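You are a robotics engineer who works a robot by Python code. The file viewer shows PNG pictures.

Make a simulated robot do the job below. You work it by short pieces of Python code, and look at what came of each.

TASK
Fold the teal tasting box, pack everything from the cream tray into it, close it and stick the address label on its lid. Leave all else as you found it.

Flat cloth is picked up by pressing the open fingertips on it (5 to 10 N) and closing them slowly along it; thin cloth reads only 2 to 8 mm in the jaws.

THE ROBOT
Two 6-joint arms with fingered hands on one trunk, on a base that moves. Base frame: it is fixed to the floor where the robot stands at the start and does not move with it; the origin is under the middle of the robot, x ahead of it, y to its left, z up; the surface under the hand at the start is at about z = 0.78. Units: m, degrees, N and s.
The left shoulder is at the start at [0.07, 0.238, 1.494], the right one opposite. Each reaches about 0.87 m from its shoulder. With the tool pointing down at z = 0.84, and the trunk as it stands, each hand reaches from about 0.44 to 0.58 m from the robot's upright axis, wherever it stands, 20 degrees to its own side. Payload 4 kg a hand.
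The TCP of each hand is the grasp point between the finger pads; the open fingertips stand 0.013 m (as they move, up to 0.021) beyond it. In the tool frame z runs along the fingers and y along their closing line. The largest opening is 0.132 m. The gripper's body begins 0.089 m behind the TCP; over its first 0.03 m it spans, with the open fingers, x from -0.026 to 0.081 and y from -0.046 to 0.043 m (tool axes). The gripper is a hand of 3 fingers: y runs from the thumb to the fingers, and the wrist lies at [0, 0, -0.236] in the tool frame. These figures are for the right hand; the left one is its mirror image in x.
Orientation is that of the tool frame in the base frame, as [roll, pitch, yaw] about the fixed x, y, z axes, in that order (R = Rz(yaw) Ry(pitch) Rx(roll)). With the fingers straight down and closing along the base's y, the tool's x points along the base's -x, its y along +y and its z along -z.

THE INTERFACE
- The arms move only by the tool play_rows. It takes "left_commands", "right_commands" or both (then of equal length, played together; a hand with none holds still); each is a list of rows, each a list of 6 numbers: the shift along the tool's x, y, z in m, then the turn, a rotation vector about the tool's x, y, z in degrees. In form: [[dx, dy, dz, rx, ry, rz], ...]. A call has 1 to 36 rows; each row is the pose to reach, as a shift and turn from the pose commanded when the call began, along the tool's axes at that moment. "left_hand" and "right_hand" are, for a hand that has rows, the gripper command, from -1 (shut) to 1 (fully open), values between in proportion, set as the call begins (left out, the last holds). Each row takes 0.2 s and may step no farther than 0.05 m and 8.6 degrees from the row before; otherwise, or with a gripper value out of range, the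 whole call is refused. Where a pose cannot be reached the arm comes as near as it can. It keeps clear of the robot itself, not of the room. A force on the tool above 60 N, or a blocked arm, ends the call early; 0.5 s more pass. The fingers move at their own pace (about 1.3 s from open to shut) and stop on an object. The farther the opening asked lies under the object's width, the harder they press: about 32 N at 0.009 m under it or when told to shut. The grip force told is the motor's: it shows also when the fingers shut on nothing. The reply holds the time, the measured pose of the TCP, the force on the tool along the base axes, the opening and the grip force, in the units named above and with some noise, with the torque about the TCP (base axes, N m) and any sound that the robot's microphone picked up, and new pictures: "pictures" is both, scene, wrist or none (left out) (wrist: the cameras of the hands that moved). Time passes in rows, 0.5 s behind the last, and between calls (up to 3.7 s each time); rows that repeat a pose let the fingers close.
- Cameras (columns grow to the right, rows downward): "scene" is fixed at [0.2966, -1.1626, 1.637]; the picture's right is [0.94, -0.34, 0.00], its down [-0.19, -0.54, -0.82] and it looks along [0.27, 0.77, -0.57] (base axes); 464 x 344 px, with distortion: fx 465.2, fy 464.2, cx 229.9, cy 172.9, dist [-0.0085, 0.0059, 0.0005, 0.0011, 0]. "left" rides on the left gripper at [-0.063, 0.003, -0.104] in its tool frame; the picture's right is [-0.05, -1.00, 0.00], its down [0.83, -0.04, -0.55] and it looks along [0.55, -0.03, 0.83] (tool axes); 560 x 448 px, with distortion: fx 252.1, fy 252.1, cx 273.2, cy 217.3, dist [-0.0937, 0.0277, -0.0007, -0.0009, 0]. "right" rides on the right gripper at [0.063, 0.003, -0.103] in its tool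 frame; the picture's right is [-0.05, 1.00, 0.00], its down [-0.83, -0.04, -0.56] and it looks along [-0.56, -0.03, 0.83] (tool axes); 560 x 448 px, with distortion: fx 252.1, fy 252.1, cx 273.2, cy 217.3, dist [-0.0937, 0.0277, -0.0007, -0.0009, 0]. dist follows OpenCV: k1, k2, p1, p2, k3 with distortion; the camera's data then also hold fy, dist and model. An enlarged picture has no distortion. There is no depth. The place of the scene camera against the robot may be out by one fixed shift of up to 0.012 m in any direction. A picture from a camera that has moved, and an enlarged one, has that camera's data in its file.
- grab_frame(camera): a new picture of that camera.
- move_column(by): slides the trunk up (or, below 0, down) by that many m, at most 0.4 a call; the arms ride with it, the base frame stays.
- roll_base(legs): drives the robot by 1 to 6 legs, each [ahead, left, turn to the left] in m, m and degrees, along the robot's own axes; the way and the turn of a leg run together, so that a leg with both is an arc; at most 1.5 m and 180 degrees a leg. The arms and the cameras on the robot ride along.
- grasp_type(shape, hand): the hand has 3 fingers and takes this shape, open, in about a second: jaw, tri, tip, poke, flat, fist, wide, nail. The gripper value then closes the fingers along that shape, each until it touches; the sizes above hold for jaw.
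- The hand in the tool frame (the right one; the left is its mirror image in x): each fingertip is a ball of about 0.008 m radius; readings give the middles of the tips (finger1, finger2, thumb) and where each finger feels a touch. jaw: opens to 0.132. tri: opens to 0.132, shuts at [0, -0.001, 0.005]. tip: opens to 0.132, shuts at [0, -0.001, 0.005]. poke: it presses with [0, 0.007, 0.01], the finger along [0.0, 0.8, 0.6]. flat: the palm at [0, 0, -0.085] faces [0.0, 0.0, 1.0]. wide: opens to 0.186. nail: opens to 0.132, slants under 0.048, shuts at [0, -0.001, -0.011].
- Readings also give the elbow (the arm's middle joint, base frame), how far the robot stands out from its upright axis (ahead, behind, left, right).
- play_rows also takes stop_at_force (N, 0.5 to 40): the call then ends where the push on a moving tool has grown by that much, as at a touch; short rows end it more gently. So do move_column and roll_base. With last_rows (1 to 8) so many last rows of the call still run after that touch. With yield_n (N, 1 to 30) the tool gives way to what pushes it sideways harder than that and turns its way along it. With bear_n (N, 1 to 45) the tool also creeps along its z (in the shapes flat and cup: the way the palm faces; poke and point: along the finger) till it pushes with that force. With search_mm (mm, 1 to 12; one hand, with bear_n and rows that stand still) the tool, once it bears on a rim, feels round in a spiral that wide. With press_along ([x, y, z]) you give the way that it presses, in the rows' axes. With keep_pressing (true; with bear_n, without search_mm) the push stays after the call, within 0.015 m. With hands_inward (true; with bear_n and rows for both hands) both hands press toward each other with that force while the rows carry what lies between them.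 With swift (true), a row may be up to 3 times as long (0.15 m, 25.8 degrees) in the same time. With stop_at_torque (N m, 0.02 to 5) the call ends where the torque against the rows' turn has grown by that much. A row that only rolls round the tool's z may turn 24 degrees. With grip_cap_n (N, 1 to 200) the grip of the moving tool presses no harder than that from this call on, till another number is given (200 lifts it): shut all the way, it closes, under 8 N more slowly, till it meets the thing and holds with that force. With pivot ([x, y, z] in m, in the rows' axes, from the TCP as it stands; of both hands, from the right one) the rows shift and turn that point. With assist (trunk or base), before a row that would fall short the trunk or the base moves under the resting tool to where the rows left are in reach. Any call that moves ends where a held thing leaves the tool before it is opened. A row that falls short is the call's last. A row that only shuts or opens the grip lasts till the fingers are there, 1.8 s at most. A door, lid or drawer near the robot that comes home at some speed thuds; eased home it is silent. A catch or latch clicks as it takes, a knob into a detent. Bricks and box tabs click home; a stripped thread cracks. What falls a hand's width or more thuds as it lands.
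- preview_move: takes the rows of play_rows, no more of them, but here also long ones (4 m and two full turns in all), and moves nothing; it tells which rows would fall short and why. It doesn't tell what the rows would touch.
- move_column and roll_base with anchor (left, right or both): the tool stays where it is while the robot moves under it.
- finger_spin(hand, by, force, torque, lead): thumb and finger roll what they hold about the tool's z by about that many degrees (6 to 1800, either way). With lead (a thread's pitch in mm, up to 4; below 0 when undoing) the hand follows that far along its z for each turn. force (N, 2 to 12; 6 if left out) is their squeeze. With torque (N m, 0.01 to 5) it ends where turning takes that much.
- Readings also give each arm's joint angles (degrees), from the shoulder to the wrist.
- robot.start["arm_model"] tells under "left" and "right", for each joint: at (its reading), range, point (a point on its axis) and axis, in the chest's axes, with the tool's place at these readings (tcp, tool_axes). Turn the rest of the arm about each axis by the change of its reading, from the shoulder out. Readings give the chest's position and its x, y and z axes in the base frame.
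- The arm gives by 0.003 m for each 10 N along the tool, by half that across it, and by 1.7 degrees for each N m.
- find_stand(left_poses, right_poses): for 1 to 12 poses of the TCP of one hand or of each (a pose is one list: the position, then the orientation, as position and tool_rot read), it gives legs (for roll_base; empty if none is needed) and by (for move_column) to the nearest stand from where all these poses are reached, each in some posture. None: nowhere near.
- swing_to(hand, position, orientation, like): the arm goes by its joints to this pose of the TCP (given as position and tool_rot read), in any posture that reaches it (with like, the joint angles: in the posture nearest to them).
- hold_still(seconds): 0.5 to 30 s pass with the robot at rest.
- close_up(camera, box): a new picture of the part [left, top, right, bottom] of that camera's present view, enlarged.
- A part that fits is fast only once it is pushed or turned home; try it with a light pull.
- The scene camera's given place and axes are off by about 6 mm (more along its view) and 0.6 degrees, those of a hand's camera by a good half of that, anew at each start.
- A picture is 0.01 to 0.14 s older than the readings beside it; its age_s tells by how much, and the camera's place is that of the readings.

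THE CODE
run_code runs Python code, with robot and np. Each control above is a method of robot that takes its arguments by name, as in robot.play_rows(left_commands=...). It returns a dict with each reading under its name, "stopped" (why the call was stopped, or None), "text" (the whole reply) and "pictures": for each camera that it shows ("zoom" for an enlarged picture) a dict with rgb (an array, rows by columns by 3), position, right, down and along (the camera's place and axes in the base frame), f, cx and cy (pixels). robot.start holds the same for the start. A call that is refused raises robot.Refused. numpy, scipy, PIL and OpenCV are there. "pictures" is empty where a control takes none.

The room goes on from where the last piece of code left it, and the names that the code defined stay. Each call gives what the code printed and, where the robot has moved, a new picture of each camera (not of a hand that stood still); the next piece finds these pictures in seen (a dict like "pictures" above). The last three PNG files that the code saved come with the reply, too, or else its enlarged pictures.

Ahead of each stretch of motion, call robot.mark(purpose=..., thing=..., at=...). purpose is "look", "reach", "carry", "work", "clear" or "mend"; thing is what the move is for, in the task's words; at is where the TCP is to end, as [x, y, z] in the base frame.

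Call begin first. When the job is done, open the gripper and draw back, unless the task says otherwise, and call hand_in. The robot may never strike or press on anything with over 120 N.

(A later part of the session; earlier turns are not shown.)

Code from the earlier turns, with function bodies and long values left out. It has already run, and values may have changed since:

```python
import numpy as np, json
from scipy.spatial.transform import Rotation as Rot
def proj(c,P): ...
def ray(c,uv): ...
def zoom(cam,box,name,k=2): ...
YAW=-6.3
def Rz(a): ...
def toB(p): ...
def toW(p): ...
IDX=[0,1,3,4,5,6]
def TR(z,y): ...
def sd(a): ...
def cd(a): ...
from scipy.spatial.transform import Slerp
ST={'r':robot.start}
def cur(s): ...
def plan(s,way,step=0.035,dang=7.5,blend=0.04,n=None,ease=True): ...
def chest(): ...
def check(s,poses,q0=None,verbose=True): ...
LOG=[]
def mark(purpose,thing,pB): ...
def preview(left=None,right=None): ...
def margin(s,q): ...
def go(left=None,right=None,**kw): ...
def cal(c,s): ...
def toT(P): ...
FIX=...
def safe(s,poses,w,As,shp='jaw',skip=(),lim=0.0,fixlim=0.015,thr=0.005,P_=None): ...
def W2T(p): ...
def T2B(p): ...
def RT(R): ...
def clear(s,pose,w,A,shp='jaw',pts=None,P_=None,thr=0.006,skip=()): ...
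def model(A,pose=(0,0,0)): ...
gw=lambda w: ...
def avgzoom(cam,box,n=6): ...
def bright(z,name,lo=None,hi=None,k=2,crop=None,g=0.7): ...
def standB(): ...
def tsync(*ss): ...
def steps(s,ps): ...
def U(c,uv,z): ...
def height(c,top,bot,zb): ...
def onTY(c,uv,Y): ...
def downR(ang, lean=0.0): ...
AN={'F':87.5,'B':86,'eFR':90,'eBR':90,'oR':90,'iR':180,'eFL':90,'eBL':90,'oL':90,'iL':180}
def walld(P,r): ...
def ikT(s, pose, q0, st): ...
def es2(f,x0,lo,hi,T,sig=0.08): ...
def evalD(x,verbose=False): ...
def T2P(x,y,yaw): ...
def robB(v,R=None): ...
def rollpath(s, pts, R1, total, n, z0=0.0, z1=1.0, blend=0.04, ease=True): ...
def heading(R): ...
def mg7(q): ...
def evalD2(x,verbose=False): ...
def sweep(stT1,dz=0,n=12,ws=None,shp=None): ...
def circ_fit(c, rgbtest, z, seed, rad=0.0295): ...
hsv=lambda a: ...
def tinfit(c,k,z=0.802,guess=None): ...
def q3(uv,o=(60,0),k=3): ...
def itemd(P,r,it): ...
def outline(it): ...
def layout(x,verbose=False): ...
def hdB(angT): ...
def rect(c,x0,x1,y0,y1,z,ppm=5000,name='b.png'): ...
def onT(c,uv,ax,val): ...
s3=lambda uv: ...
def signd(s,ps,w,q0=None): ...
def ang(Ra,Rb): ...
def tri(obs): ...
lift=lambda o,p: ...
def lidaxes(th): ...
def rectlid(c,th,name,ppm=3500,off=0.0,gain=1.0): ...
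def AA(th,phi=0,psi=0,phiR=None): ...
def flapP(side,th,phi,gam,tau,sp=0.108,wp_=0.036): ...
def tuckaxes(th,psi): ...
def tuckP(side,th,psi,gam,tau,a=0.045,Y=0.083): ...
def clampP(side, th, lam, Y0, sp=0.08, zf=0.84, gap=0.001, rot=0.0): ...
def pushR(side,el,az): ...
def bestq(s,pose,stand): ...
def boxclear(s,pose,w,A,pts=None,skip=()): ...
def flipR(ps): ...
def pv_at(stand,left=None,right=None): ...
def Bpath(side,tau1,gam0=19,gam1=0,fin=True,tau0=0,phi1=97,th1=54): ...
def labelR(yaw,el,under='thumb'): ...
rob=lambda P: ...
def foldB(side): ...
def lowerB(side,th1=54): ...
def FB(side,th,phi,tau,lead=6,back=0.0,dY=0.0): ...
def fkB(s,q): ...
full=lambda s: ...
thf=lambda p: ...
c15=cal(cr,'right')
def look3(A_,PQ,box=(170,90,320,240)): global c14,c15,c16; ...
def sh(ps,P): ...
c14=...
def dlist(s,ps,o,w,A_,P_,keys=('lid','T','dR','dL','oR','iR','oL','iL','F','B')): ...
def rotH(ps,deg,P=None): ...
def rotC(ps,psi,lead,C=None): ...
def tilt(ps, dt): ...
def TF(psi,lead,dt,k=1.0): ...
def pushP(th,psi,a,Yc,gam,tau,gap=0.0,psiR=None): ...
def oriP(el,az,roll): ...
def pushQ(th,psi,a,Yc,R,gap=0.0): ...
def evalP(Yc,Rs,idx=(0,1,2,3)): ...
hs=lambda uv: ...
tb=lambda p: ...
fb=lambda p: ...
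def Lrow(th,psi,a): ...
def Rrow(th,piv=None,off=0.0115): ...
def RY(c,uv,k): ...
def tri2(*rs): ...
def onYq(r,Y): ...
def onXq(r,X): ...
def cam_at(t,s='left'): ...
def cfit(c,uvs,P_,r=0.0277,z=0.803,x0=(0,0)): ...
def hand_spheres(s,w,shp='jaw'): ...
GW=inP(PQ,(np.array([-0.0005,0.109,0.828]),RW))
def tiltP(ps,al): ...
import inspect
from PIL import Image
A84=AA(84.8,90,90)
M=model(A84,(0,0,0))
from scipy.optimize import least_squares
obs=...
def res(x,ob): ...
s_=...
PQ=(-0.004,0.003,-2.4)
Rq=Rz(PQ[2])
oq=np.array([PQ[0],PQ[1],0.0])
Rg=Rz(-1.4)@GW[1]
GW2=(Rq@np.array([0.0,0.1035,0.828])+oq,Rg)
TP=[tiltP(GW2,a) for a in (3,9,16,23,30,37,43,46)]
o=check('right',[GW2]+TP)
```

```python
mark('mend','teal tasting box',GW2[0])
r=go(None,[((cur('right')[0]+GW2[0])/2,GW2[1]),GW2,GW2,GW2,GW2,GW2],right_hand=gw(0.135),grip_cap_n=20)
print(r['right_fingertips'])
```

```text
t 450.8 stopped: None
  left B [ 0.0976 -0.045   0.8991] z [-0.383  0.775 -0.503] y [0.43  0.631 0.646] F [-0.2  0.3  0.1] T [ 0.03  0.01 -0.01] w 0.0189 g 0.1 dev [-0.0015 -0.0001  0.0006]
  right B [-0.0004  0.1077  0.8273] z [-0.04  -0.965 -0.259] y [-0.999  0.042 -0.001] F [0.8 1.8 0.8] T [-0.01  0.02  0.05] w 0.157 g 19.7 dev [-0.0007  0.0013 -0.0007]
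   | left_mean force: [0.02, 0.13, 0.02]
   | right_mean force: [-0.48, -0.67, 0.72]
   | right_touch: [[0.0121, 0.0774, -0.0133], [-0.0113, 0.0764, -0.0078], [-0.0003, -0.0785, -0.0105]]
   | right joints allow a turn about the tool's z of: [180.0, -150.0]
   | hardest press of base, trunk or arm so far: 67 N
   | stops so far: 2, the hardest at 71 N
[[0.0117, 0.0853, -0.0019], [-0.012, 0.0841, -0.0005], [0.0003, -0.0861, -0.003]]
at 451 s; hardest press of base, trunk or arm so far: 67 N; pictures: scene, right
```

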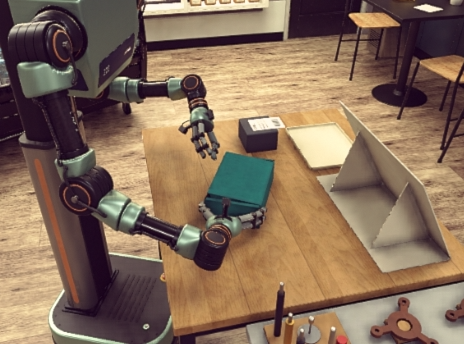

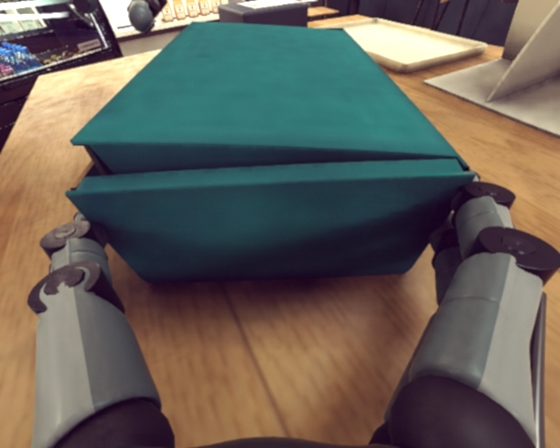

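```python
mark('mend','teal tasting box',TP[-1][0])
r=go(None,TP+[TP[-1]]*2)
print(r['right_fingertips'])
z=zoom('scene',[150,70,350,250],'c.png',2)
```

```text
t 453.1 stopped: None
  left B [ 0.0976 -0.0452  0.8991] z [-0.385  0.774 -0.503] y [0.429 0.632 0.646] F [ 0.3 -0.9 -0.5] T [-0.02 -0.02  0.01] w 0.0189 g 0.1 dev [-0.0015 -0.0002  0.0006]
  right B [-0.0582  0.109   0.8695] z [ 0.143 -0.974 -0.178] y [-0.694  0.029 -0.719] F [0.7 0.3 0.4] T [-0.02  0.05  0.  ] w 0.1569 g 19.6 dev [ 0.      0.0002 -0.0007]
   | left_mean force: [-0.17, 0.13, -0.07]
   | right_mean force: [-0.12, -0.42, -1.05]
   | right_touch: [[0.0119, 0.0769, -0.0131], [-0.0108, 0.0771, -0.0081], [-0.0002, -0.0786, -0.0093]]
   | right joints allow a turn about the tool's z of: [140.0, -190.0]
   | hardest press of base, trunk or arm so far: 67 N
   | stops so far: 2, the hardest at 71 N
[[0.0117, 0.0853, -0.0019], [-0.012, 0.0841, -0.0005], [0.0003, -0.0861, -0.003]]
at 453 s; hardest press of base, trunk or arm so far: 67 N; pictures: scene, right, c.png
```

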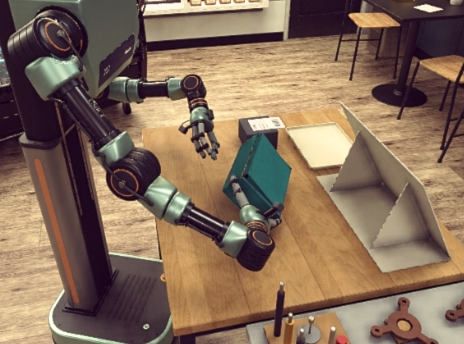

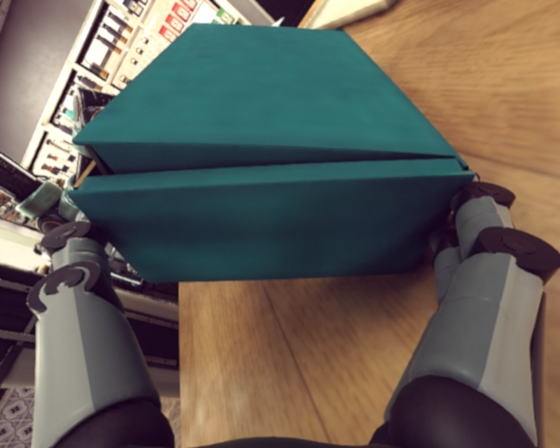

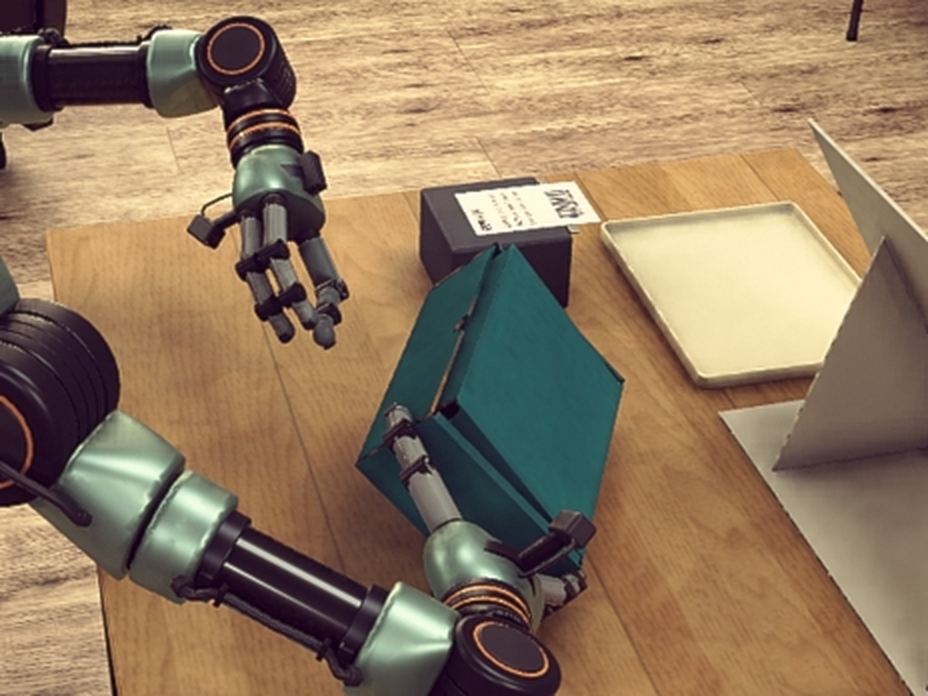

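```python
tsync('left')
als=(43,37,30,23,16,9,4,1,0,0)
RD=[tiltP(GW2,a) for a in als]
pl,Rl=cur('left'); THB=np.array([0,-0.019,0.004])
print('thumb now',(pl+Rl@THB).round(4), ST['r']['left_fingertips'])
PL1=(fb(np.array([0.054,-0.035,0.893]))-Rl@THB,Rl)
LD=[(pl,Rl)]*6+[(pl+np.array([-0.002,0.003,0.010]),Rl),(pl*0.6+PL1[0]*0.4+[0,0,0.008],Rl),(pl*0.15+PL1[0]*0.85+[0,0,0.004],Rl),PL1]
A82=AA(82.2,90,90)
for a,ps_ in zip(als,LD):
    A_=dict(A82); A_['tilt']=-a
    print(a,(ps_[0]+Rl@THB).round(3),clear('left',ps_,0.02,A_,'jaw',None,PQ,0.015))
check('left',LD); print(preview(LD,RD)['text'][:200])
```

```text
thumb now [ 0.0894 -0.0538  0.8843] [[-0.0117, 0.018, 0.0051], [0.0126, 0.0182, 0.005], [0.0005, -0.0193, 0.0045]]
43 [ 0.089 -0.054  0.884] {}
37 [ 0.089 -0.054  0.884] {}
30 [ 0.089 -0.054  0.884] {}
23 [ 0.089 -0.054  0.884] {}
16 [ 0.089 -0.054  0.884] {}
9 [ 0.089 -0.054  0.884] {}
4 [ 0.087 -0.051  0.894] {}
1 [ 0.073 -0.046  0.896] {'thtip-lid': 13.4, 'thtip-T': 13.4}
0 [ 0.055 -0.037  0.896] {'thtip-lid': 9.5, 'th0-lid': 13.0, 'thK-lid': 11.3, 'thtip-T': 9.7, 'th0-T': 13.0, 'thK-T': 11.3}
0 [ 0.048 -0.034  0.893] {'thtip-lid': 7.7, 'th0-lid': 11.1, 'th1-lid': 12.6, 'thK-lid': 8.4, 'thtip-T': 9.8, 'th0-T': 11.7, 'th1-T': 12.6, 'thK-T': 8.4}
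left rows 10 min margin 0.9 err 0.0000 jump 3 end q [ -21.   -8.  122.   47.  -77. -111.]
every row is in reach
left fingertips at the last pose, as now bent (base frame): [[0.631, -0.098, 0.91], [0.648, -0.107, 0.923], [0.665, -0.09, 0.893]]
right fingertips at the last pose, as now bent
at 453 s; hardest press of base, trunk or arm so far: 67 N; pictures: scene
```

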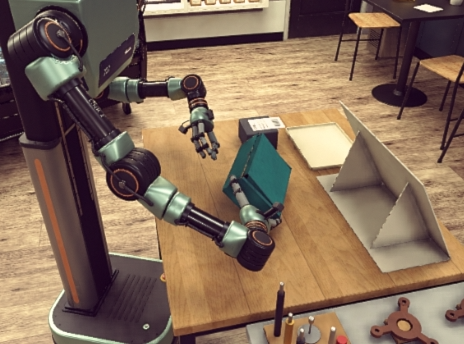

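```python
for el,az,ro in ((30,63.5,42),(40,63.5,42),(45,70,42),(45,70,30),(50,70,30),(40,70,30),(45,75,20)):
    R_=oriP(el,az,ro); out=[]
    for th,zb in ((82.2,0.893),(90,0.867),(93,0.860)):
        ps_=(fb(np.array([0.052,-0.04,zb]))-R_@THB,R_)
        q,pts=check('left',[ps_],verbose=False)[0]
        c_=clear('left',ps_,0.02,AA(th,90,90),'jaw',pts,PQ,0.008,skip=('thtip-lid','thtip-T'))
        out.append((round(margin('left',q),1),c_))
    print(el,az,ro,out)
```

```text
30 63.5 42 [(2.6, {}), (3.3, {'th0-lid': 4.3, 'th1-lid': 6.2, 'thK-lid': 2.2, 'th1-T': 7.7, 'thK-T': 3.3}), (3.4, {'th2-F': 7.3, 'thK-F': 6.4, 'th0-lid': 4.4, 'th1-lid': 6.5, 'thK-lid': 2.6, 'thK-T': 3.9, 'thK-iR': 7.7})]
40 63.5 42 [(-6.2, {}), (-4.5, {'th0-lid': 6.2}), (-4.1, {'th0-lid': 6.3})]
45 70 42 [(-7.1, {}), (-5.5, {'th0-lid': 7.0}), (-5.1, {'fctip-F': 6.8, 'th0-lid': 7.1})]
45 70 30 [(-7.0, {}), (-5.5, {'th0-lid': 6.8}), (-5.1, {'th0-lid': 6.8})]
50 70 30 [(-12.4, {}), (-10.4, {'th0-lid': 7.6}), (-9.9, {'th0-lid': 7.7})]
40 70 30 [(-2.0, {}), (-0.9, {'th0-lid': 5.8}), (-0.7, {'th0-lid': 5.9})]
45 75 20 [(-4.3, {}), (-3.1, {'th0-lid': 6.6}), (-2.8, {'th0-lid': 6.6})]
at 453 s; hardest press of base, trunk or arm so far: 67 N; pictures: none, as the robot has not moved
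```

```python
for el,az,ro,Y in ((33,70,36,-0.04),(35,70,30,-0.045),(35,75,30,-0.04),(35,75,20,-0.04),(37,80,25,-0.04),(33,68,42,-0.045)):
    R_=oriP(el,az,ro); out=[]
    for th,zb in ((82.2,0.893),(90,0.867),(93,0.860)):
        ps_=(fb(np.array([0.052,Y,zb]))-R_@THB,R_)
        q,pts=check('left',[ps_],verbose=False)[0]
        c_=clear('left',ps_,0.02,AA(th,90,90),'jaw',pts,PQ,0.006,skip=('thtip-lid','thtip-T'))
        out.append((round(margin('left',q),1),c_))
    print(el,az,ro,Y,out,q[IDX].round())
```

```text
33 70 36 -0.04 [(3.9, {}), (4.5, {'th0-lid': 4.7, 'thK-lid': 3.4, 'thK-T': 6.0}), (4.6, {'th0-lid': 4.7, 'thK-lid': 3.5})] [ -16.   -4.  114.   50.  -79. -109.]
35 70 30 -0.045 [(3.9, {}), (4.4, {'th0-lid': 4.9, 'thK-lid': 3.9, 'thK-T': 5.3}), (4.6, {'th0-lid': 5.0, 'thK-lid': 4.2, 'thK-T': 5.9, 'thK-iR': 4.0})] [ -15.   -4.  115.   48.  -81. -101.]
35 75 30 -0.04 [(4.6, {}), (5.0, {'th0-lid': 4.9, 'thK-lid': 3.9}), (5.1, {'th0-lid': 4.9, 'thK-lid': 3.9})] [ -12.   -4.  113.   49.  -85. -104.]
35 75 20 -0.04 [(4.6, {}), (5.0, {'th0-lid': 4.7, 'thK-lid': 2.2, 'thK-T': 3.8}), (5.1, {'th0-lid': 4.8, 'thK-lid': 2.5, 'thK-T': 4.4})] [-12.  -4. 112.  49. -85. -93.]
37 80 25 -0.04 [(4.6, {}), (5.0, {'th0-lid': 5.2, 'thK-lid': 4.8}), (5.1, {'th0-lid': 5.2, 'thK-lid': 4.7})] [  -9.   -4.  111.   48.  -90. -100.]
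33 68 42 -0.045 [(4.5, {}), (5.0, {'th0-lid': 4.8, 'thK-lid': 4.9}), (5.1, {'th0-lid': 4.9, 'thK-lid': 5.0, 'thK-iR': 4.5})] [ -17.   -4.  115.   50.  -77. -114.]
at 453 s; hardest press of base, trunk or arm so far: 67 N; pictures: none, as the robot has not moved
```

```python
RPL=oriP(33,68,42)
PL1=(fb(np.array([0.052,-0.04,0.891]))-RPL@THB,RPL)
SL=Slerp([0,1],Rot.from_matrix([Rl,RPL]))
LD=[(pl,Rl)]*6+[(pl+np.array([-0.002,0.002,0.010]),SL(0.2).as_matrix()),(pl*0.6+PL1[0]*0.4+[0,0,0.009],SL(0.5).as_matrix()),(pl*0.15+PL1[0]*0.85+[0,0,0.005],SL(0.85).as_matrix()),PL1]
check('left',LD)
mark('mend','teal tasting box',GW2[0])
r=go(LD,RD)
```

```text
left rows 10 min margin 3.0 err 0.0000 jump 5 end q [ -17.   -6.  120.   47.  -82. -110.]
t 455.6 stopped: None
  left B [ 0.0566 -0.0294  0.9051] z [-0.312  0.777 -0.546] y [0.468 0.626 0.624] F [0.4 0.1 0.4] T [-0.01  0.01  0.02] w 0.0189 g 0.1 dev [0.0002 0.001  0.0001]
  right B [-0.0001  0.1069  0.8298] z [-0.042 -0.965 -0.259] y [-0.999  0.044 -0.002] F [ 0.1  0.4 -0.9] T [-0.04 -0.06  0.01] w 0.157 g 20.0 dev [-0.0005  0.0005  0.0018]
   | right_touch: [[0.012, 0.077, -0.0131], [-0.0116, 0.0769, -0.0078], [-0.0002, -0.0784, -0.0103]]
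   | left joints allow a turn about the tool's z of: [60.0, -280.0]
   | right joints allow a turn about the tool's z of: [180.0, -150.0]
   | hardest press of base, trunk or arm so far: 67 N
   | stops so far: 2, the hardest at 71 N
at 456 s; hardest press of base, trunk or arm so far: 67 N; pictures: scene, right, left
```

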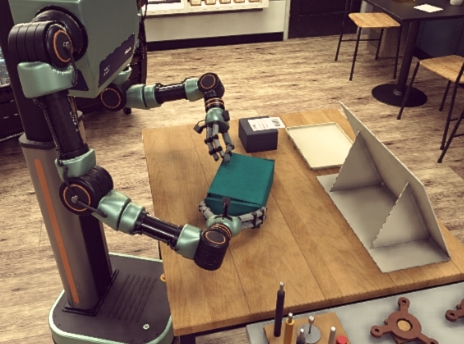

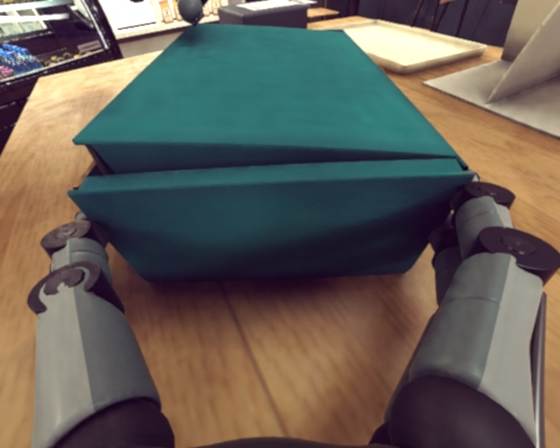

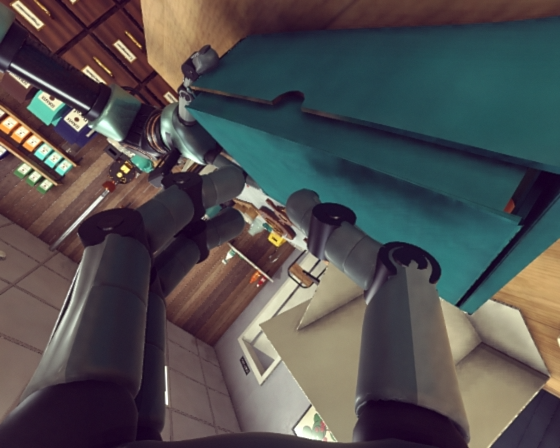

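```python
zs=(0.886,0.881,0.876,0.871,0.867,0.863)
PP=[(fb(np.array([0.052+0.001*min(i,1),-0.04,z_]))-RPL@THB,RPL) for i,z_ in enumerate(zs)]
mark('mend','teal tasting box lid',PP[-1][0])
r=go(PP+[PP[-1]]*2,None,stop_at_force=10)
z=zoom('right',[40,80,540,300],'a.png',2)
```

```text
t 457.7 stopped: None
  left B [ 0.0567 -0.0288  0.8777] z [-0.312  0.777 -0.546] y [0.468 0.626 0.624] F [0.5 1.2 2.7] T [ 0.02  0.   -0.03] w 0.0185 g 0.0 dev [-0.0007  0.0016  0.0007]
  right B [0.0002 0.1066 0.8295] z [-0.042 -0.965 -0.259] y [-0.999  0.044 -0.002] F [-0.7  0.8 -1.8] T [-0.04 -0.01 -0.05] w 0.1571 g 20.1 dev [-0.0001  0.0002  0.0015]
   | left_mean force: [-1.03, -0.12, 2.35]
   | left_touch: [-, -, [-0.0058, -0.0213, 0.0146]]
   | right_mean force: [0.22, 0.0, -1.76]
   | right_touch: [[0.0118, 0.0774, -0.0147], [-0.0106, 0.0779, -0.008], [-0.0003, -0.0789, -0.0089]]
   | left joints allow a turn about the tool's z of: [50.0, -280.0]
   | hardest press of base, trunk or arm so far: 67 N
   | stops so far: 2, the hardest at 71 N
at 458 s; hardest press of base, trunk or arm so far: 67 N; pictures: scene, left, a.png
```

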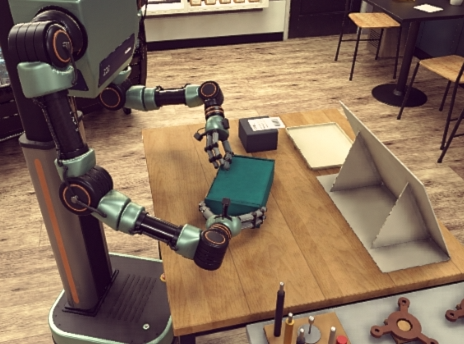

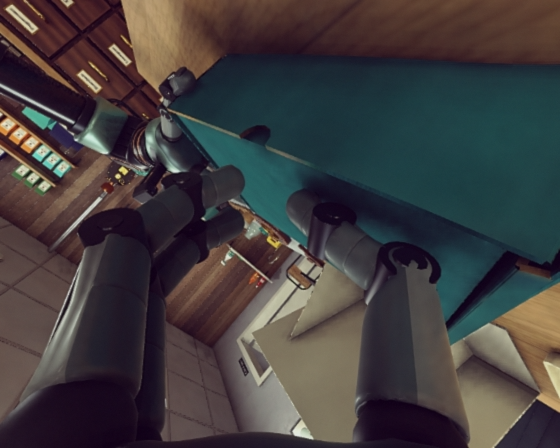

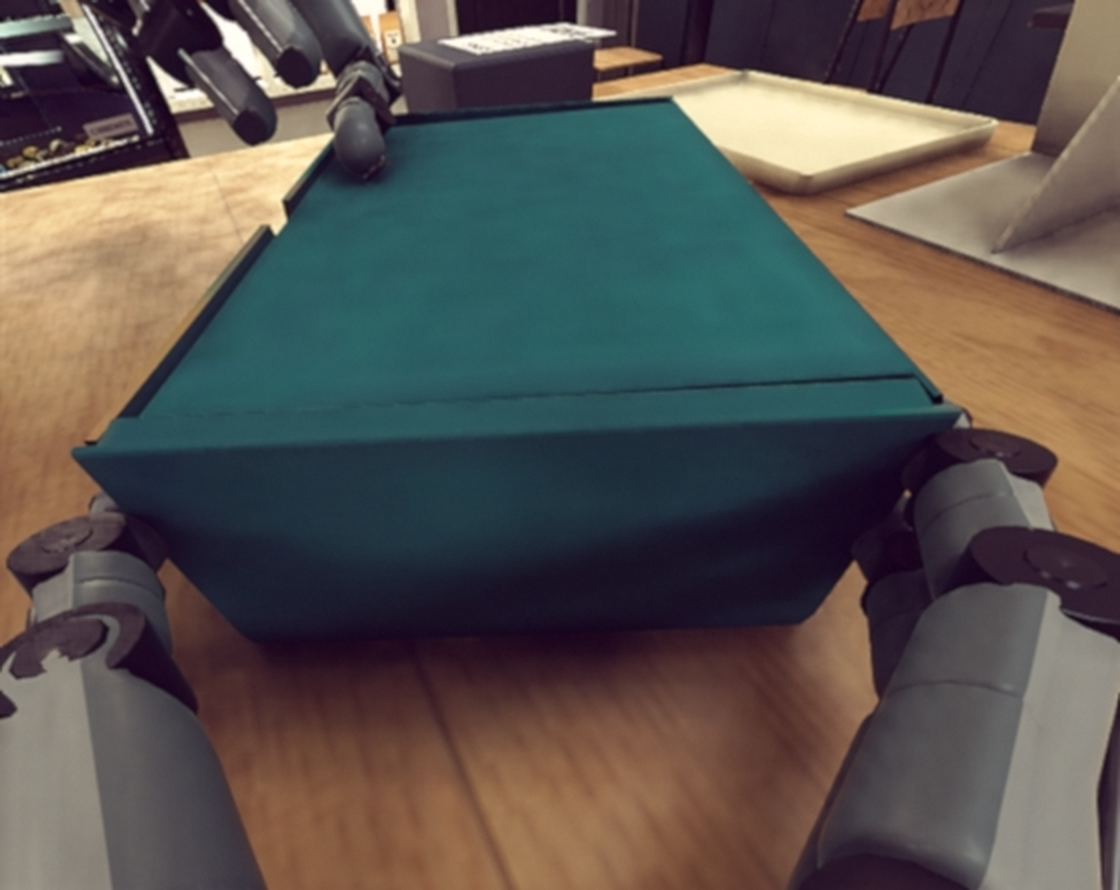

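```python
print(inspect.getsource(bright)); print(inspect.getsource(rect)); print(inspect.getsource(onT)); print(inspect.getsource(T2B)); print(RT)
zr=avgzoom('right',[210,0,330,90],4)
I=Image.fromarray(np.uint8(np.clip(zr['rgb'],0,255))); I.resize((I.width*2,I.height*2),Image.LANCZOS).save('a.png')
zs_=avgzoom('scene',[225,100,302,157],8)
I=Image.fromarray(np.uint8(np.clip(zs_['rgb'],0,255))); I.resize((int(I.width*2.5),int(I.height*2.5)),Image.LANCZOS).save('b.png')
print(zr['rgb'].shape,zs_['rgb'].shape)
```

```text
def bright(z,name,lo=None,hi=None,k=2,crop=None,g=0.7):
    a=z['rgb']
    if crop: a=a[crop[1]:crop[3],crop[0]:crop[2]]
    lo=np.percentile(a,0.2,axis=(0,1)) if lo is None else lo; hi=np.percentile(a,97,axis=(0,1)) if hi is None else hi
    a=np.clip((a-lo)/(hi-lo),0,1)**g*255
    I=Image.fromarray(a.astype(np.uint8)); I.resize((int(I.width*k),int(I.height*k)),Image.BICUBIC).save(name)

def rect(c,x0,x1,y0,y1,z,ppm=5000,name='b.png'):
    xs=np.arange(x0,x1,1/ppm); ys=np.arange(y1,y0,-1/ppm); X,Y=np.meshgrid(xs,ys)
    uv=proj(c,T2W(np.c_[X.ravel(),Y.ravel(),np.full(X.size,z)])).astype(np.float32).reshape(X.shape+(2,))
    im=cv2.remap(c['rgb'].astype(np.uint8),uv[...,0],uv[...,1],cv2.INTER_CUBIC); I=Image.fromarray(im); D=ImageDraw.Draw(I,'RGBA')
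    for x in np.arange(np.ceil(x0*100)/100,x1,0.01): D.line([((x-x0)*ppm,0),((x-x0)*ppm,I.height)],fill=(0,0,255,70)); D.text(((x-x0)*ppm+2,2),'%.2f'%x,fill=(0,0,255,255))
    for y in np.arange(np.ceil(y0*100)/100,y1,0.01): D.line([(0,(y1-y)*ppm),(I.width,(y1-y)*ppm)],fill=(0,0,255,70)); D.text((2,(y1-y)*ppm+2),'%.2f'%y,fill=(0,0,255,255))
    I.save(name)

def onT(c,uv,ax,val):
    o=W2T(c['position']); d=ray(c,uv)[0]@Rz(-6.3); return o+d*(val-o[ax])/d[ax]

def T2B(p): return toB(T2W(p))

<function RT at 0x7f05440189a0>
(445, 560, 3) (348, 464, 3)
at 458 s; hardest press of base, trunk or arm so far: 67 N; pictures: a.png, b.png
```

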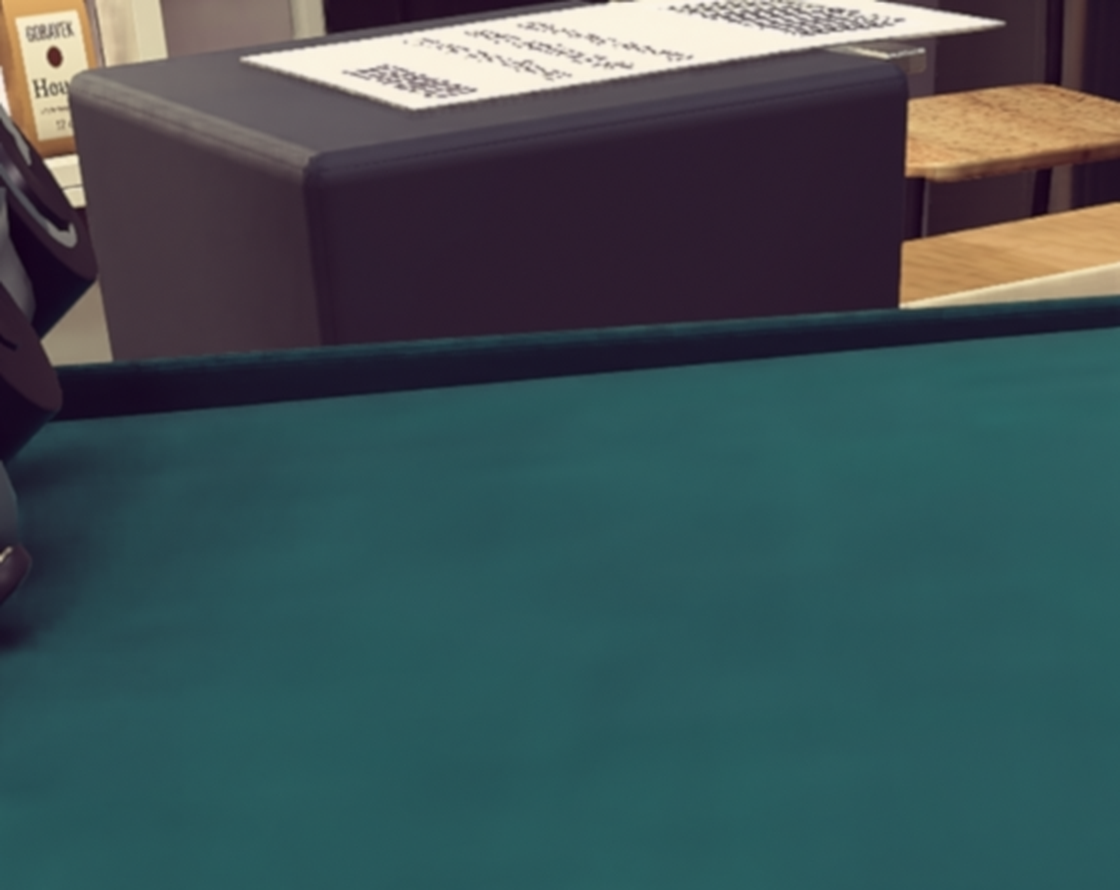

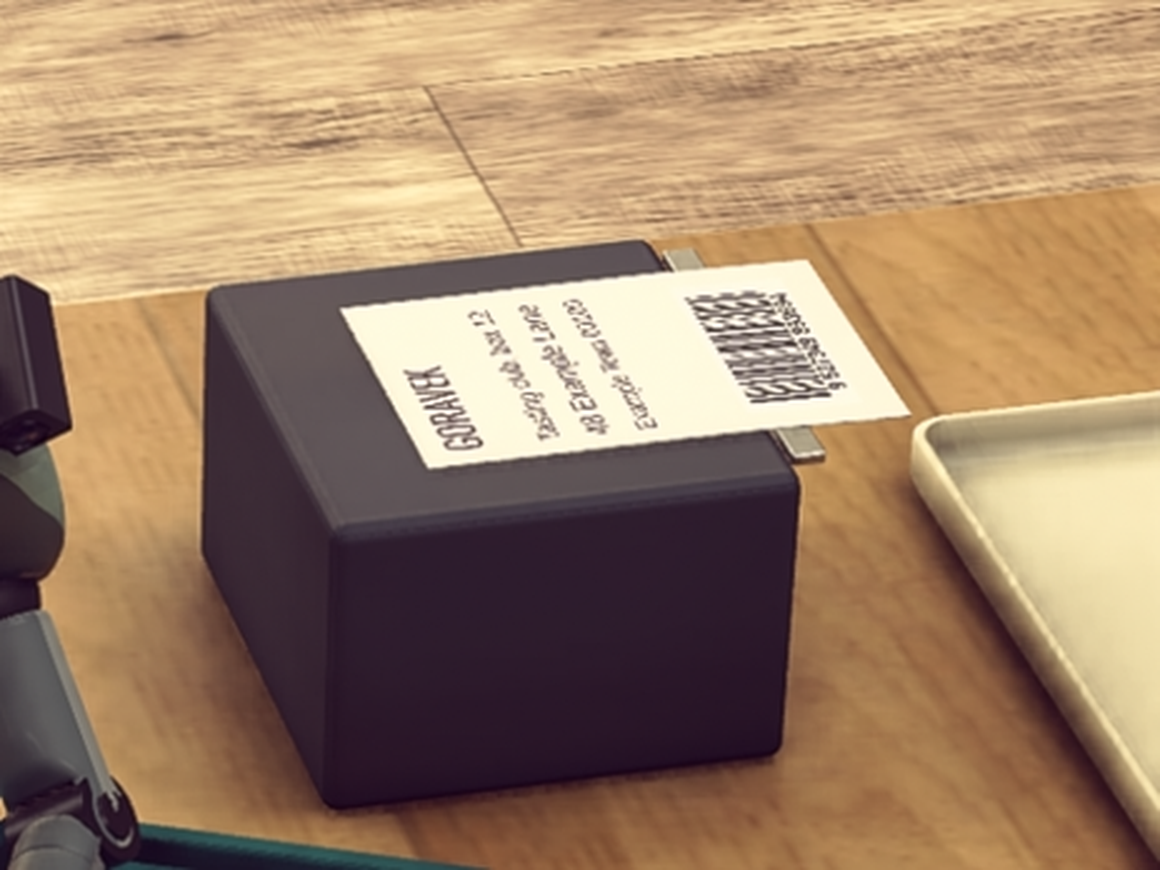

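```python
czr=cal(zr,'right'); czs=cal(zs_,'scene')
def px(uv,k): return ((uv[0]+.5)/k-.5,(uv[1]+.5)/k-.5)
def triT(*cu):
    rs=[(c['position'],ray(c,uv)[0]) for c,uv in cu]
    A_=np.zeros((3,3)); b_=np.zeros(3)
    for o,d in rs: M_=np.eye(3)-np.outer(d,d); A_+=M_; b_+=M_@o
    p=np.linalg.solve(A_,b_); return W2T(p).round(4),[round(np.linalg.norm(np.cross(p-o,d))*1000,1) for o,d in rs]
for nm,a,b in (('near right',(1003,22),(911,415)),('near left',(413,110),(429,469)),('far left',(241,60),(341,309)),('bar',(925,50),(825,455))):
    print(nm,triT((czr,px(a,2)),(czs,px(b,2.5))))
for z_ in (0.850,0.853,0.856):
    print(z_,[onT(czs,px(b,2.5),2,z_).round(4)[:2] for b in ((429,469),(911,415),(807,260),(341,309),(825,455),(692,249))])
print([onT(czs,px(b,2.5),2,0.78).round(4)[:2] for b in ((330,808),(782,753),(203,555))])
print(FIX)
print(standB() if callable(standB) else standB, hdB)
```

```text
near right (array([0.3274, 0.3295, 0.8505]), [np.float64(0.3), np.float64(0.3)])
near left (array([0.2119, 0.3301, 0.851 ]), [np.float64(1.1), np.float64(1.1)])
far left (array([0.212 , 0.4079, 0.8508]), [np.float64(1.2), np.float64(1.2)])
bar (array([0.3024, 0.3166, 0.8503]), [np.float64(0.3), np.float64(0.3)])
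0.85 [array([0.2132, 0.3308]), array([0.3279, 0.3299]), array([0.3281, 0.4071]), array([0.2134, 0.4086]), array([0.3027, 0.3167]), array([0.3031, 0.4186])]
0.853 [array([0.2117, 0.3258]), array([0.3259, 0.3249]), array([0.3262, 0.4018]), array([0.2119, 0.4032]), array([0.3009, 0.3117]), array([0.3012, 0.4132])]
0.856 [array([0.2102, 0.3207]), array([0.324 , 0.3198]), array([0.3242, 0.3964]), array([0.2104, 0.3979]), array([0.299 , 0.3067]), array([0.2994, 0.4078])]
[array([0.1843, 0.3036]), array([0.2924, 0.3028]), array([0.1839, 0.4206])]
{'table': ([-0.157, -0.36, 0.74], [0.62, 0.56, 0.78]), 'table2': ([-0.01, -0.9, 0.7], [0.8, -0.375, 0.775]), 'disp': ([0.182, 0.302, 0.78], [0.303, 0.422, 0.855]), 'sign': ([0.362, -0.305, 0.78], [0.56, 0.118, 0.785]), 'tray': ([0.355, 0.143, 0.78], [0.562, 0.42, 0.794]), 'tools': ([0.048, -0.6, 0.7], [0.2, -0.398, 0.945])}
[   0.44892255    0.00231765 -180.35096003    1.3035    ] <function hdB at 0x7f054407cea0>
at 458 s; hardest press of base, trunk or arm so far: 67 N; pictures: none, as the robot has not moved
```

```python
seen_=set()
for r_ in LOG:
    for s in ('left','right'):
        if s+'_shape' in r_ and s+'_fingertips' in r_:
            k=(s,str(r_[s+'_shape']),round(r_[s+'_width']/0.015))
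            if k not in seen_:
                seen_.add(k); 
                if k[1] not in('jaw',) or k[2]<=2: print(k,r_['time'],r_[s+'_width'],r_[s+'_fingertips'])
```

```text
('right', 'nail', 9) 6.0 0.1322 [[0.0117, 0.0737, 0.0059], [-0.0113, 0.0745, 0.0044], [0.0007, -0.0759, 0.0039]]
('right', 'nail', 4) 7.3 0.0604 [[0.0127, 0.0302, -0.0084], [-0.0114, 0.0319, -0.0092], [0.0007, -0.0451, 0.0035]]
('right', 'nail', 3) 21.8 0.0392 [[0.0123, 0.0286, -0.0111], [-0.0115, 0.0288, -0.011], [0.0003, -0.029, -0.0118]]
('left', 'jaw', 2) 50.3 0.0331 [[-0.0126, 0.0248, 0.0052], [0.012, 0.0241, 0.0051], [0.0003, -0.0261, 0.0043]]
('left', 'jaw', 0) 61.8 0.0 [[-0.0118, -0.0018, 0.003], [0.0122, -0.0024, 0.0022], [-0.001, -0.0005, -0.0006]]
('right', 'jaw', 2) 61.8 0.0302 [[0.0117, 0.0226, 0.0052], [-0.011, 0.0228, 0.0055], [-0.0004, -0.0233, 0.0039]]
('right', 'jaw', 1) 83.9 0.0208 [[0.0129, 0.0176, 0.0054], [-0.0118, 0.0186, 0.0043], [-0.0002, -0.0181, 0.0047]]
('right', 'jaw', 0) 108.1 0.0074 [[0.0121, 0.0108, 0.0068], [-0.0121, 0.0102, 0.006], [-0.0002, -0.0153, 0.0037]]
('left', 'wide', 10) 166.7 0.1559 [[-0.0126, 0.0996, -0.01], [0.0119, 0.1011, -0.0108], [-0.0001, -0.099, -0.0116]]
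('left', 'wide', 12) 168.1 0.1853 [[-0.0122, 0.1021, -0.0127], [0.0109, 0.1011, -0.0116], [0.0002, -0.1018, -0.0154]]
('left', 'wide', 11) 171.4 0.1722 [[-0.0119, 0.0957, -0.0083], [0.0118, 0.0813, 0.0006], [0.0004, -0.0963, -0.011]]
('left', 'wide', 7) 237.3 0.1063 [[-0.011, 0.058, 0.0051], [0.0121, 0.0573, 0.0049], [-0.0003, -0.0641, 0.004]]
('left', 'wide', 0) 242.6 0.0 [[-0.0114, -0.0023, 0.0031], [0.0125, -0.0013, 0.003], [0.0, -0.0002, 0.0007]]
('left', 'wide', 5) 292.9 0.0789 [[-0.0126, 0.0481, 0.0046], [0.0123, 0.0481, 0.0043], [-0.0005, -0.0482, 0.0036]]
('left', 'wide', 2) 305.5 0.032 [[-0.0123, 0.0247, 0.0054], [0.0116, 0.0243, 0.0053], [-0.0001, -0.0252, 0.0044]]
('left', 'wide', 1) 324.1 0.0176 [[-0.0119, 0.0118, 0.0031], [0.0119, 0.0116, 0.0042], [0.0001, -0.0096, 0.0006]]
('left', 'wide', 3) 341.9 0.0495 [[-0.0125, 0.0338, 0.0054], [0.0126, 0.0338, 0.0049], [0.0, -0.0322, 0.004]]
('left', 'wide', 4) 346.8 0.0591 [[-0.0126, 0.0393, 0.0049], [0.0122, 0.0381, 0.0049], [0.0011, -0.0381, 0.0042]]
('right', 'wide', 12) 447.2 0.1854 [[0.0121, 0.1007, -0.0124], [-0.0117, 0.1007, -0.0118], [0.0001, -0.1009, -0.0135]]
('right', 'wide', 10) 450.8 0.157 [[0.0117, 0.0853, -0.0019], [-0.012, 0.0841, -0.0005], [0.0003, -0.0861, -0.003]]
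at 458 s; hardest press of base, trunk or arm so far: 67 N; pictures: none, as the robot has not moved
```

```python
r=ST['r']; print([l for l in r['text'].split('\n') if l.startswith(('trunk','robot','stands','chest'))])
print(robot.start['arm_model']['left'])
z=zoom('scene',[20,220,220,344],'a.png',2.4)
```

```text
['trunk travel left (down, up): [-0.749, 0.191]', 'robot x, y, heading: [0.2998, 0.0842, -30.8]', 'stands out: [0.546, 0.266, 0.297, 0.378]', 'chest position: [0.3017, 0.0833, 1.3035]', 'chest axes: [[0.8576, -0.5143, -0.0013], [0.5143, 0.8576, 0.0006], [0.0008, -0.0012, 1.0]]']
{'at': [26.66, -13.1, 0.0, 80.17, -12.23, -106.97, 92.33], 'range': [[-66.0, 170.0], [-23.0, 147.0], [0.0, 0.0], [2.0, 144.0], [-164.0, 164.0], [-115.0, 115.0], [-172.0, 172.0]], 'point': [[0.0661, 0.1685, 0.0005], [0.0661, 0.2383, 0.0005], [0.1083, 0.2164, -0.0831], [0.2336, 0.1655, -0.2646], [0.3383, 0.1549, -0.2627], [0.5431, 0.1466, -0.1992], [0.5433, 0.1466, -0.2542]], 'axis': [[0.0, -1.0, 0.0004], [0.8925, 0.0002, 0.451], [0.0, 0.0, 0.0], [-0.1022, -0.9739, 0.2027], [-0.9544, 0.0386, -0.2959], [-0.0405, -0.9992, 0.0003], [-0.0043, 0.0005, 1.0]], 'slides': [False, False, False, False, False, False, False], 'tcp': [0.5441, 0.1465, -0.4355], 'tool_axes': [[-1.0, -0.0002, -0.0043], [-0.0002, 1.0, -0.0005], [0.0043, -0.0005, -1.0]]}
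at 458 s; hardest press of base, trunk or arm so far: 67 N; pictures: a.png
```

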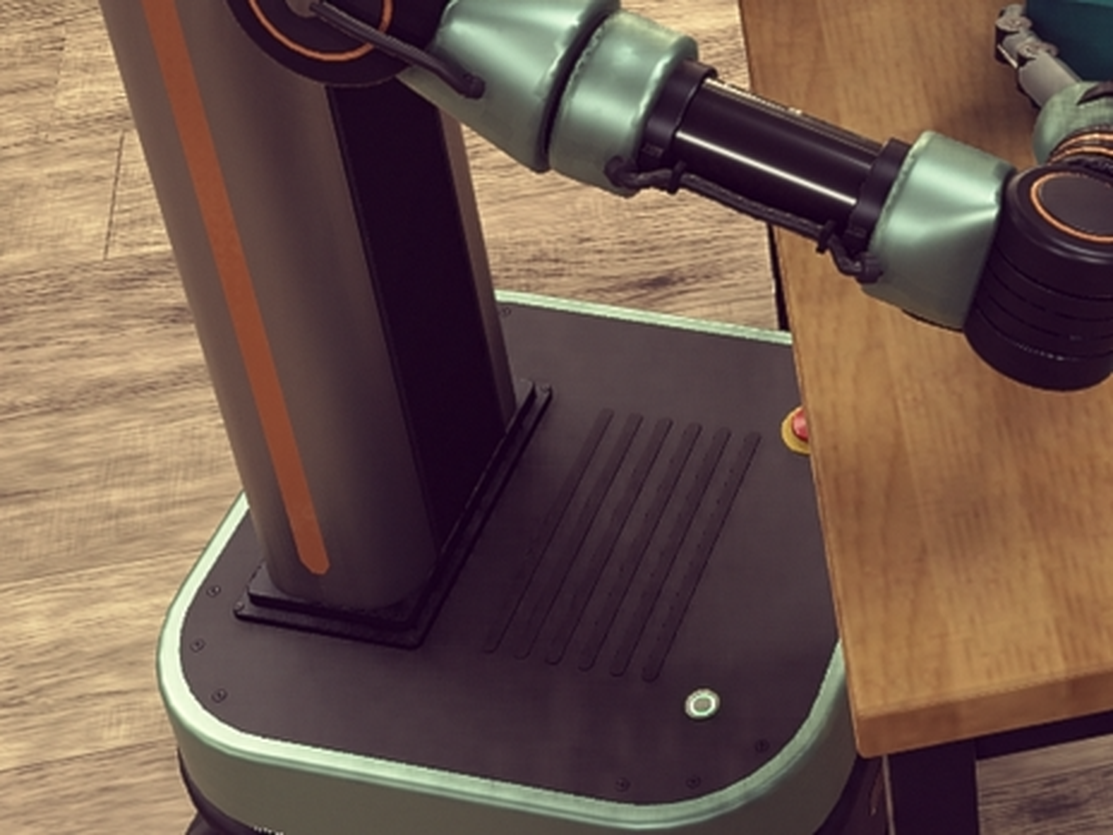

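```python
cp,cR=chest(); cpT=W2T(cp); hdT=np.degrees(np.arctan2(cR[1,0],cR[0,0]))+6.3; print(cpT,hdT)
def bestik(s,pose,st,seeds=None):
    best=None
    for q0 in (seeds or ([20,10,0,60,0,0,0],[30,20,0,50,-90,-90,0],[30,20,0,50,90,-90,0],[30,20,0,50,-60,-90,-150],[30,20,0,50,-60,-90,150],[30,20,0,50,90,90,0],[30,20,0,50,90,90,150],[30,20,0,50,90,90,-150])):
        q,e,pt=ikT(s,pose,q0,st)
        sc=margin(s,q)-e*5000
        if best is None or sc>best[0]: best=(sc,q,e,pt)
    return best
q0=list(ST['r']['left_joint angles']); print(q0)
for cz in (1.3035,1.25,1.20,1.15,1.10):
    for yaw,el in ((10,10),(0,5),(0,10),(-10,10),(-20,10)):
        ps_=(np.array([0.311,0.385,0.854]),labelR(yaw,el))
        q,e,pt=ikT('left',ps_,[30,20,0,50,-60,-90,-120],(cpT[0],cpT[1],hdT,cz))
        print(cz,yaw,el,'e%.4f'%e,'m%.1f'%margin('left',q),q[IDX].round(),'elbow',pt[2].round(2))
```

```text
[-0.31411612  0.24531213  1.3035    ] -24.650960028101554
[-17.8, -5.3, 0.0, 116.4, 48.5, -78.4, -113.6]
1.3035 10 10 e0.0000 m33.7 [  13.   36.   41.  123.  -81. -116.] elbow [0.   0.57 1.06]
1.3035 0 5 e0.0360 m0.0 [  37.   33.    2.  108. -104. -132.] elbow [0.05 0.53 1.08]
1.3035 0 10 e0.0106 m2.0 [  38.   34.    4.  104.  -99. -131.] elbow [0.06 0.53 1.09]
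1.3035 -10 10 e0.0594 m1.7 [  41.   32.    4.   96. -109. -131.] elbow [0.06 0.53 1.08]
1.3035 -20 10 e0.0848 m0.3 [  33.   32.   22.   97. -115. -123.] elbow [0.11 0.49 1.13]
1.25 10 10 e0.0000 m34.6 [   4.   42.   59.  129.  -74. -107.] elbow [-0.02  0.61  1.02]
1.25 0 5 e0.0000 m18.8 [  22.   37.   33.  119.  -96. -115.] elbow [0.04 0.56 1.03]
1.25 0 10 e0.0000 m23.9 [  18.   39.   43.  119.  -91. -110.] elbow [0.02 0.57 1.02]
1.25 -10 10 e0.0049 m5.2 [  43.   36.    7.   96. -107. -126.] elbow [0.09 0.53 1.07]
1.25 -20 10 e0.0424 m0.7 [  35.   34.   25.   99. -114. -118.] elbow [0.12 0.5  1.09]
1.2 10 10 e0.0000 m28.8 [  -1.   49.   71.  135.  -69. -101.] elbow [-0.03  0.64  0.99]
1.2 0 5 e0.0000 m25.4 [  13.   42.   52.  128.  -90. -105.] elbow [0.01 0.6  0.98]
1.2 0 10 e0.0000 m29.0 [  11.   44.   58.  125.  -86. -102.] elbow [0.01 0.61 0.98]
1.2 -10 10 e0.0000 m12.3 [  26.   40.   40.  113. -103. -107.] elbow [0.05 0.57 0.99]
1.2 -20 10 e0.0094 m0.0 [  52.   36.    3.   86. -115. -127.] elbow [0.1  0.52 1.03]
1.15 10 10 e0.0000 m21.7 [ -6.  57.  79. 142. -63. -98.] elbow [-0.03  0.67  0.97]
1.15 0 5 e0.0000 m30.1 [  9.  48.  63. 134. -84. -99.] elbow [0.   0.63 0.94]
1.15 0 10 e0.0000 m32.9 [  7.  50.  68. 131. -82. -96.] elbow [-0.    0.64  0.95]
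1.15 -10 10 e0.0000 m16.0 [ 21.  45.  54. 120. -99. -98.] elbow [0.04 0.59 0.95]
1.15 -20 10 e0.0000 m0.0 [  37.   40.   34.  105. -115. -105.] elbow [0.09 0.55 0.97]
1.1 10 10 e0.0000 m11.3 [-10.  67.  86. 153. -58. -97.] elbow [-0.03  0.7   0.97]
1.1 0 5 e0.0000 m24.0 [  6.  54.  72. 140. -80. -94.] elbow [-0.    0.65  0.92]
1.1 0 10 e0.0000 m26.9 [  5.  57.  75. 137. -78. -91.] elbow [-0.    0.66  0.93]
1.1 -10 10 e0.0000 m19.0 [ 19.  49.  62. 126. -96. -91.] elbow [0.04 0.61 0.91]
1.1 -20 10 e0.0000 m2.4 [  33.   43.   47.  114. -113.  -95.] elbow [0.08 0.57 0.92]
at 458 s; hardest press of base, trunk or arm so far: 67 N; pictures: none, as the robot has not moved
```

```python
tsync()
def TP2B(p,R): return T2B(np.array(p,float)),RT(R)
A90=AA(90,90,90)
RW=(np.array([0.02,0.10,0.945]),TR(np.array([0,-cd(40),-sd(40)]),[-1,0,0]))
LK=TP2B([0.255,0.43,0.945],labelR(5,28))
pl,Rl=cur('left'); pr,Rr_=cur('right')
print(toT(pl).round(3),LK[0].round(3))
S_=Slerp([0,1],Rot.from_matrix([Rl,LK[1]]))
LP=plan('left',[(pl+[0,-0.015,0.045],S_(0.08).as_matrix()),(pl*0.5+LK[0]*0.5+[0,0,0.04],S_(0.55).as_matrix()),LK],step=0.04,blend=0.03)
S2=Slerp([0,1],Rot.from_matrix([Rr_,RW[1]]))
RP=[(pr,Rr_)]*2+plan('right',[(pr+[0,0.028,0.008],Rr_),(np.array([0.008,0.14,0.89]),S2(0.5).as_matrix()),RW],step=0.03,blend=0.02)
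print(len(LP),len(RP))
print(safe('left',LP,0.02,A90,P_=PQ))
print(safe('right',RP[2:],0.175,A90,P_=PQ))
print(preview(LP,RP)['text'][:100])
```

```text
[0.056 0.114 0.877] [ 0.006 -0.4    0.945]
12 9
left rows 12 min margin 5.0 err 0.0000 jump 13 end q [ -21.   69.   86.  141.  -58. -100.]
True
right rows 7 min margin 11.5 err 0.0000 jump 11 end q [   6.    9.  108.   62. -104.   21.]
True
every row is in reach
left fingertips at the last pose, as now bent (base frame): [[0.876, 0.191, 0.
at 458 s; hardest press of base, trunk or arm so far: 67 N; pictures: scene
```

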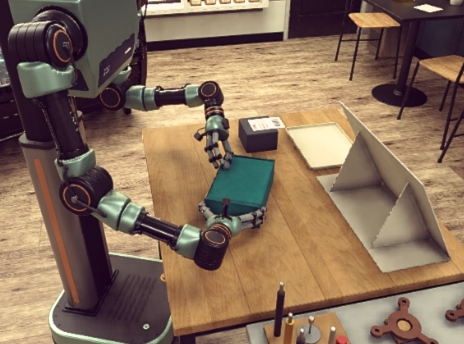

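```python
mark('reach','address label',LK[0])
r=go(LP,RP,right_hand=1.0,left_hand=gw(0.026))
z=zoom('scene',[180,130,300,240],'c.png',2.4)
```

```text
t 461.2 stopped: None
  left B [ 0.0056 -0.401   0.9445] z [-0.434  0.77  -0.468] y [-0.23   0.408  0.884] F [-0.2  0.6 -0.3] T [0.01 0.02 0.02] w 0.0254 g 0.1 dev [-0.0006 -0.0008 -0.0005]
  right B [0.0183 0.0998 0.9463] z [ 0.001 -0.766 -0.643] y [-1.     0.001 -0.003] F [0.1 0.4 0.3] T [ 0.03 -0.01 -0.02] w 0.1859 g 0.1 dev [-0.0017 -0.0002  0.0013]
   | left joints allow a turn about the tool's z of: [70.0, -270.0]
   | right joints allow a turn about the tool's z of: [150.0, -190.0]
   | hardest press of base, trunk or arm so far: 67 N
   | stops so far: 2, the hardest at 71 N
at 461 s; hardest press of base, trunk or arm so far: 67 N; pictures: scene, right, left, c.png
```

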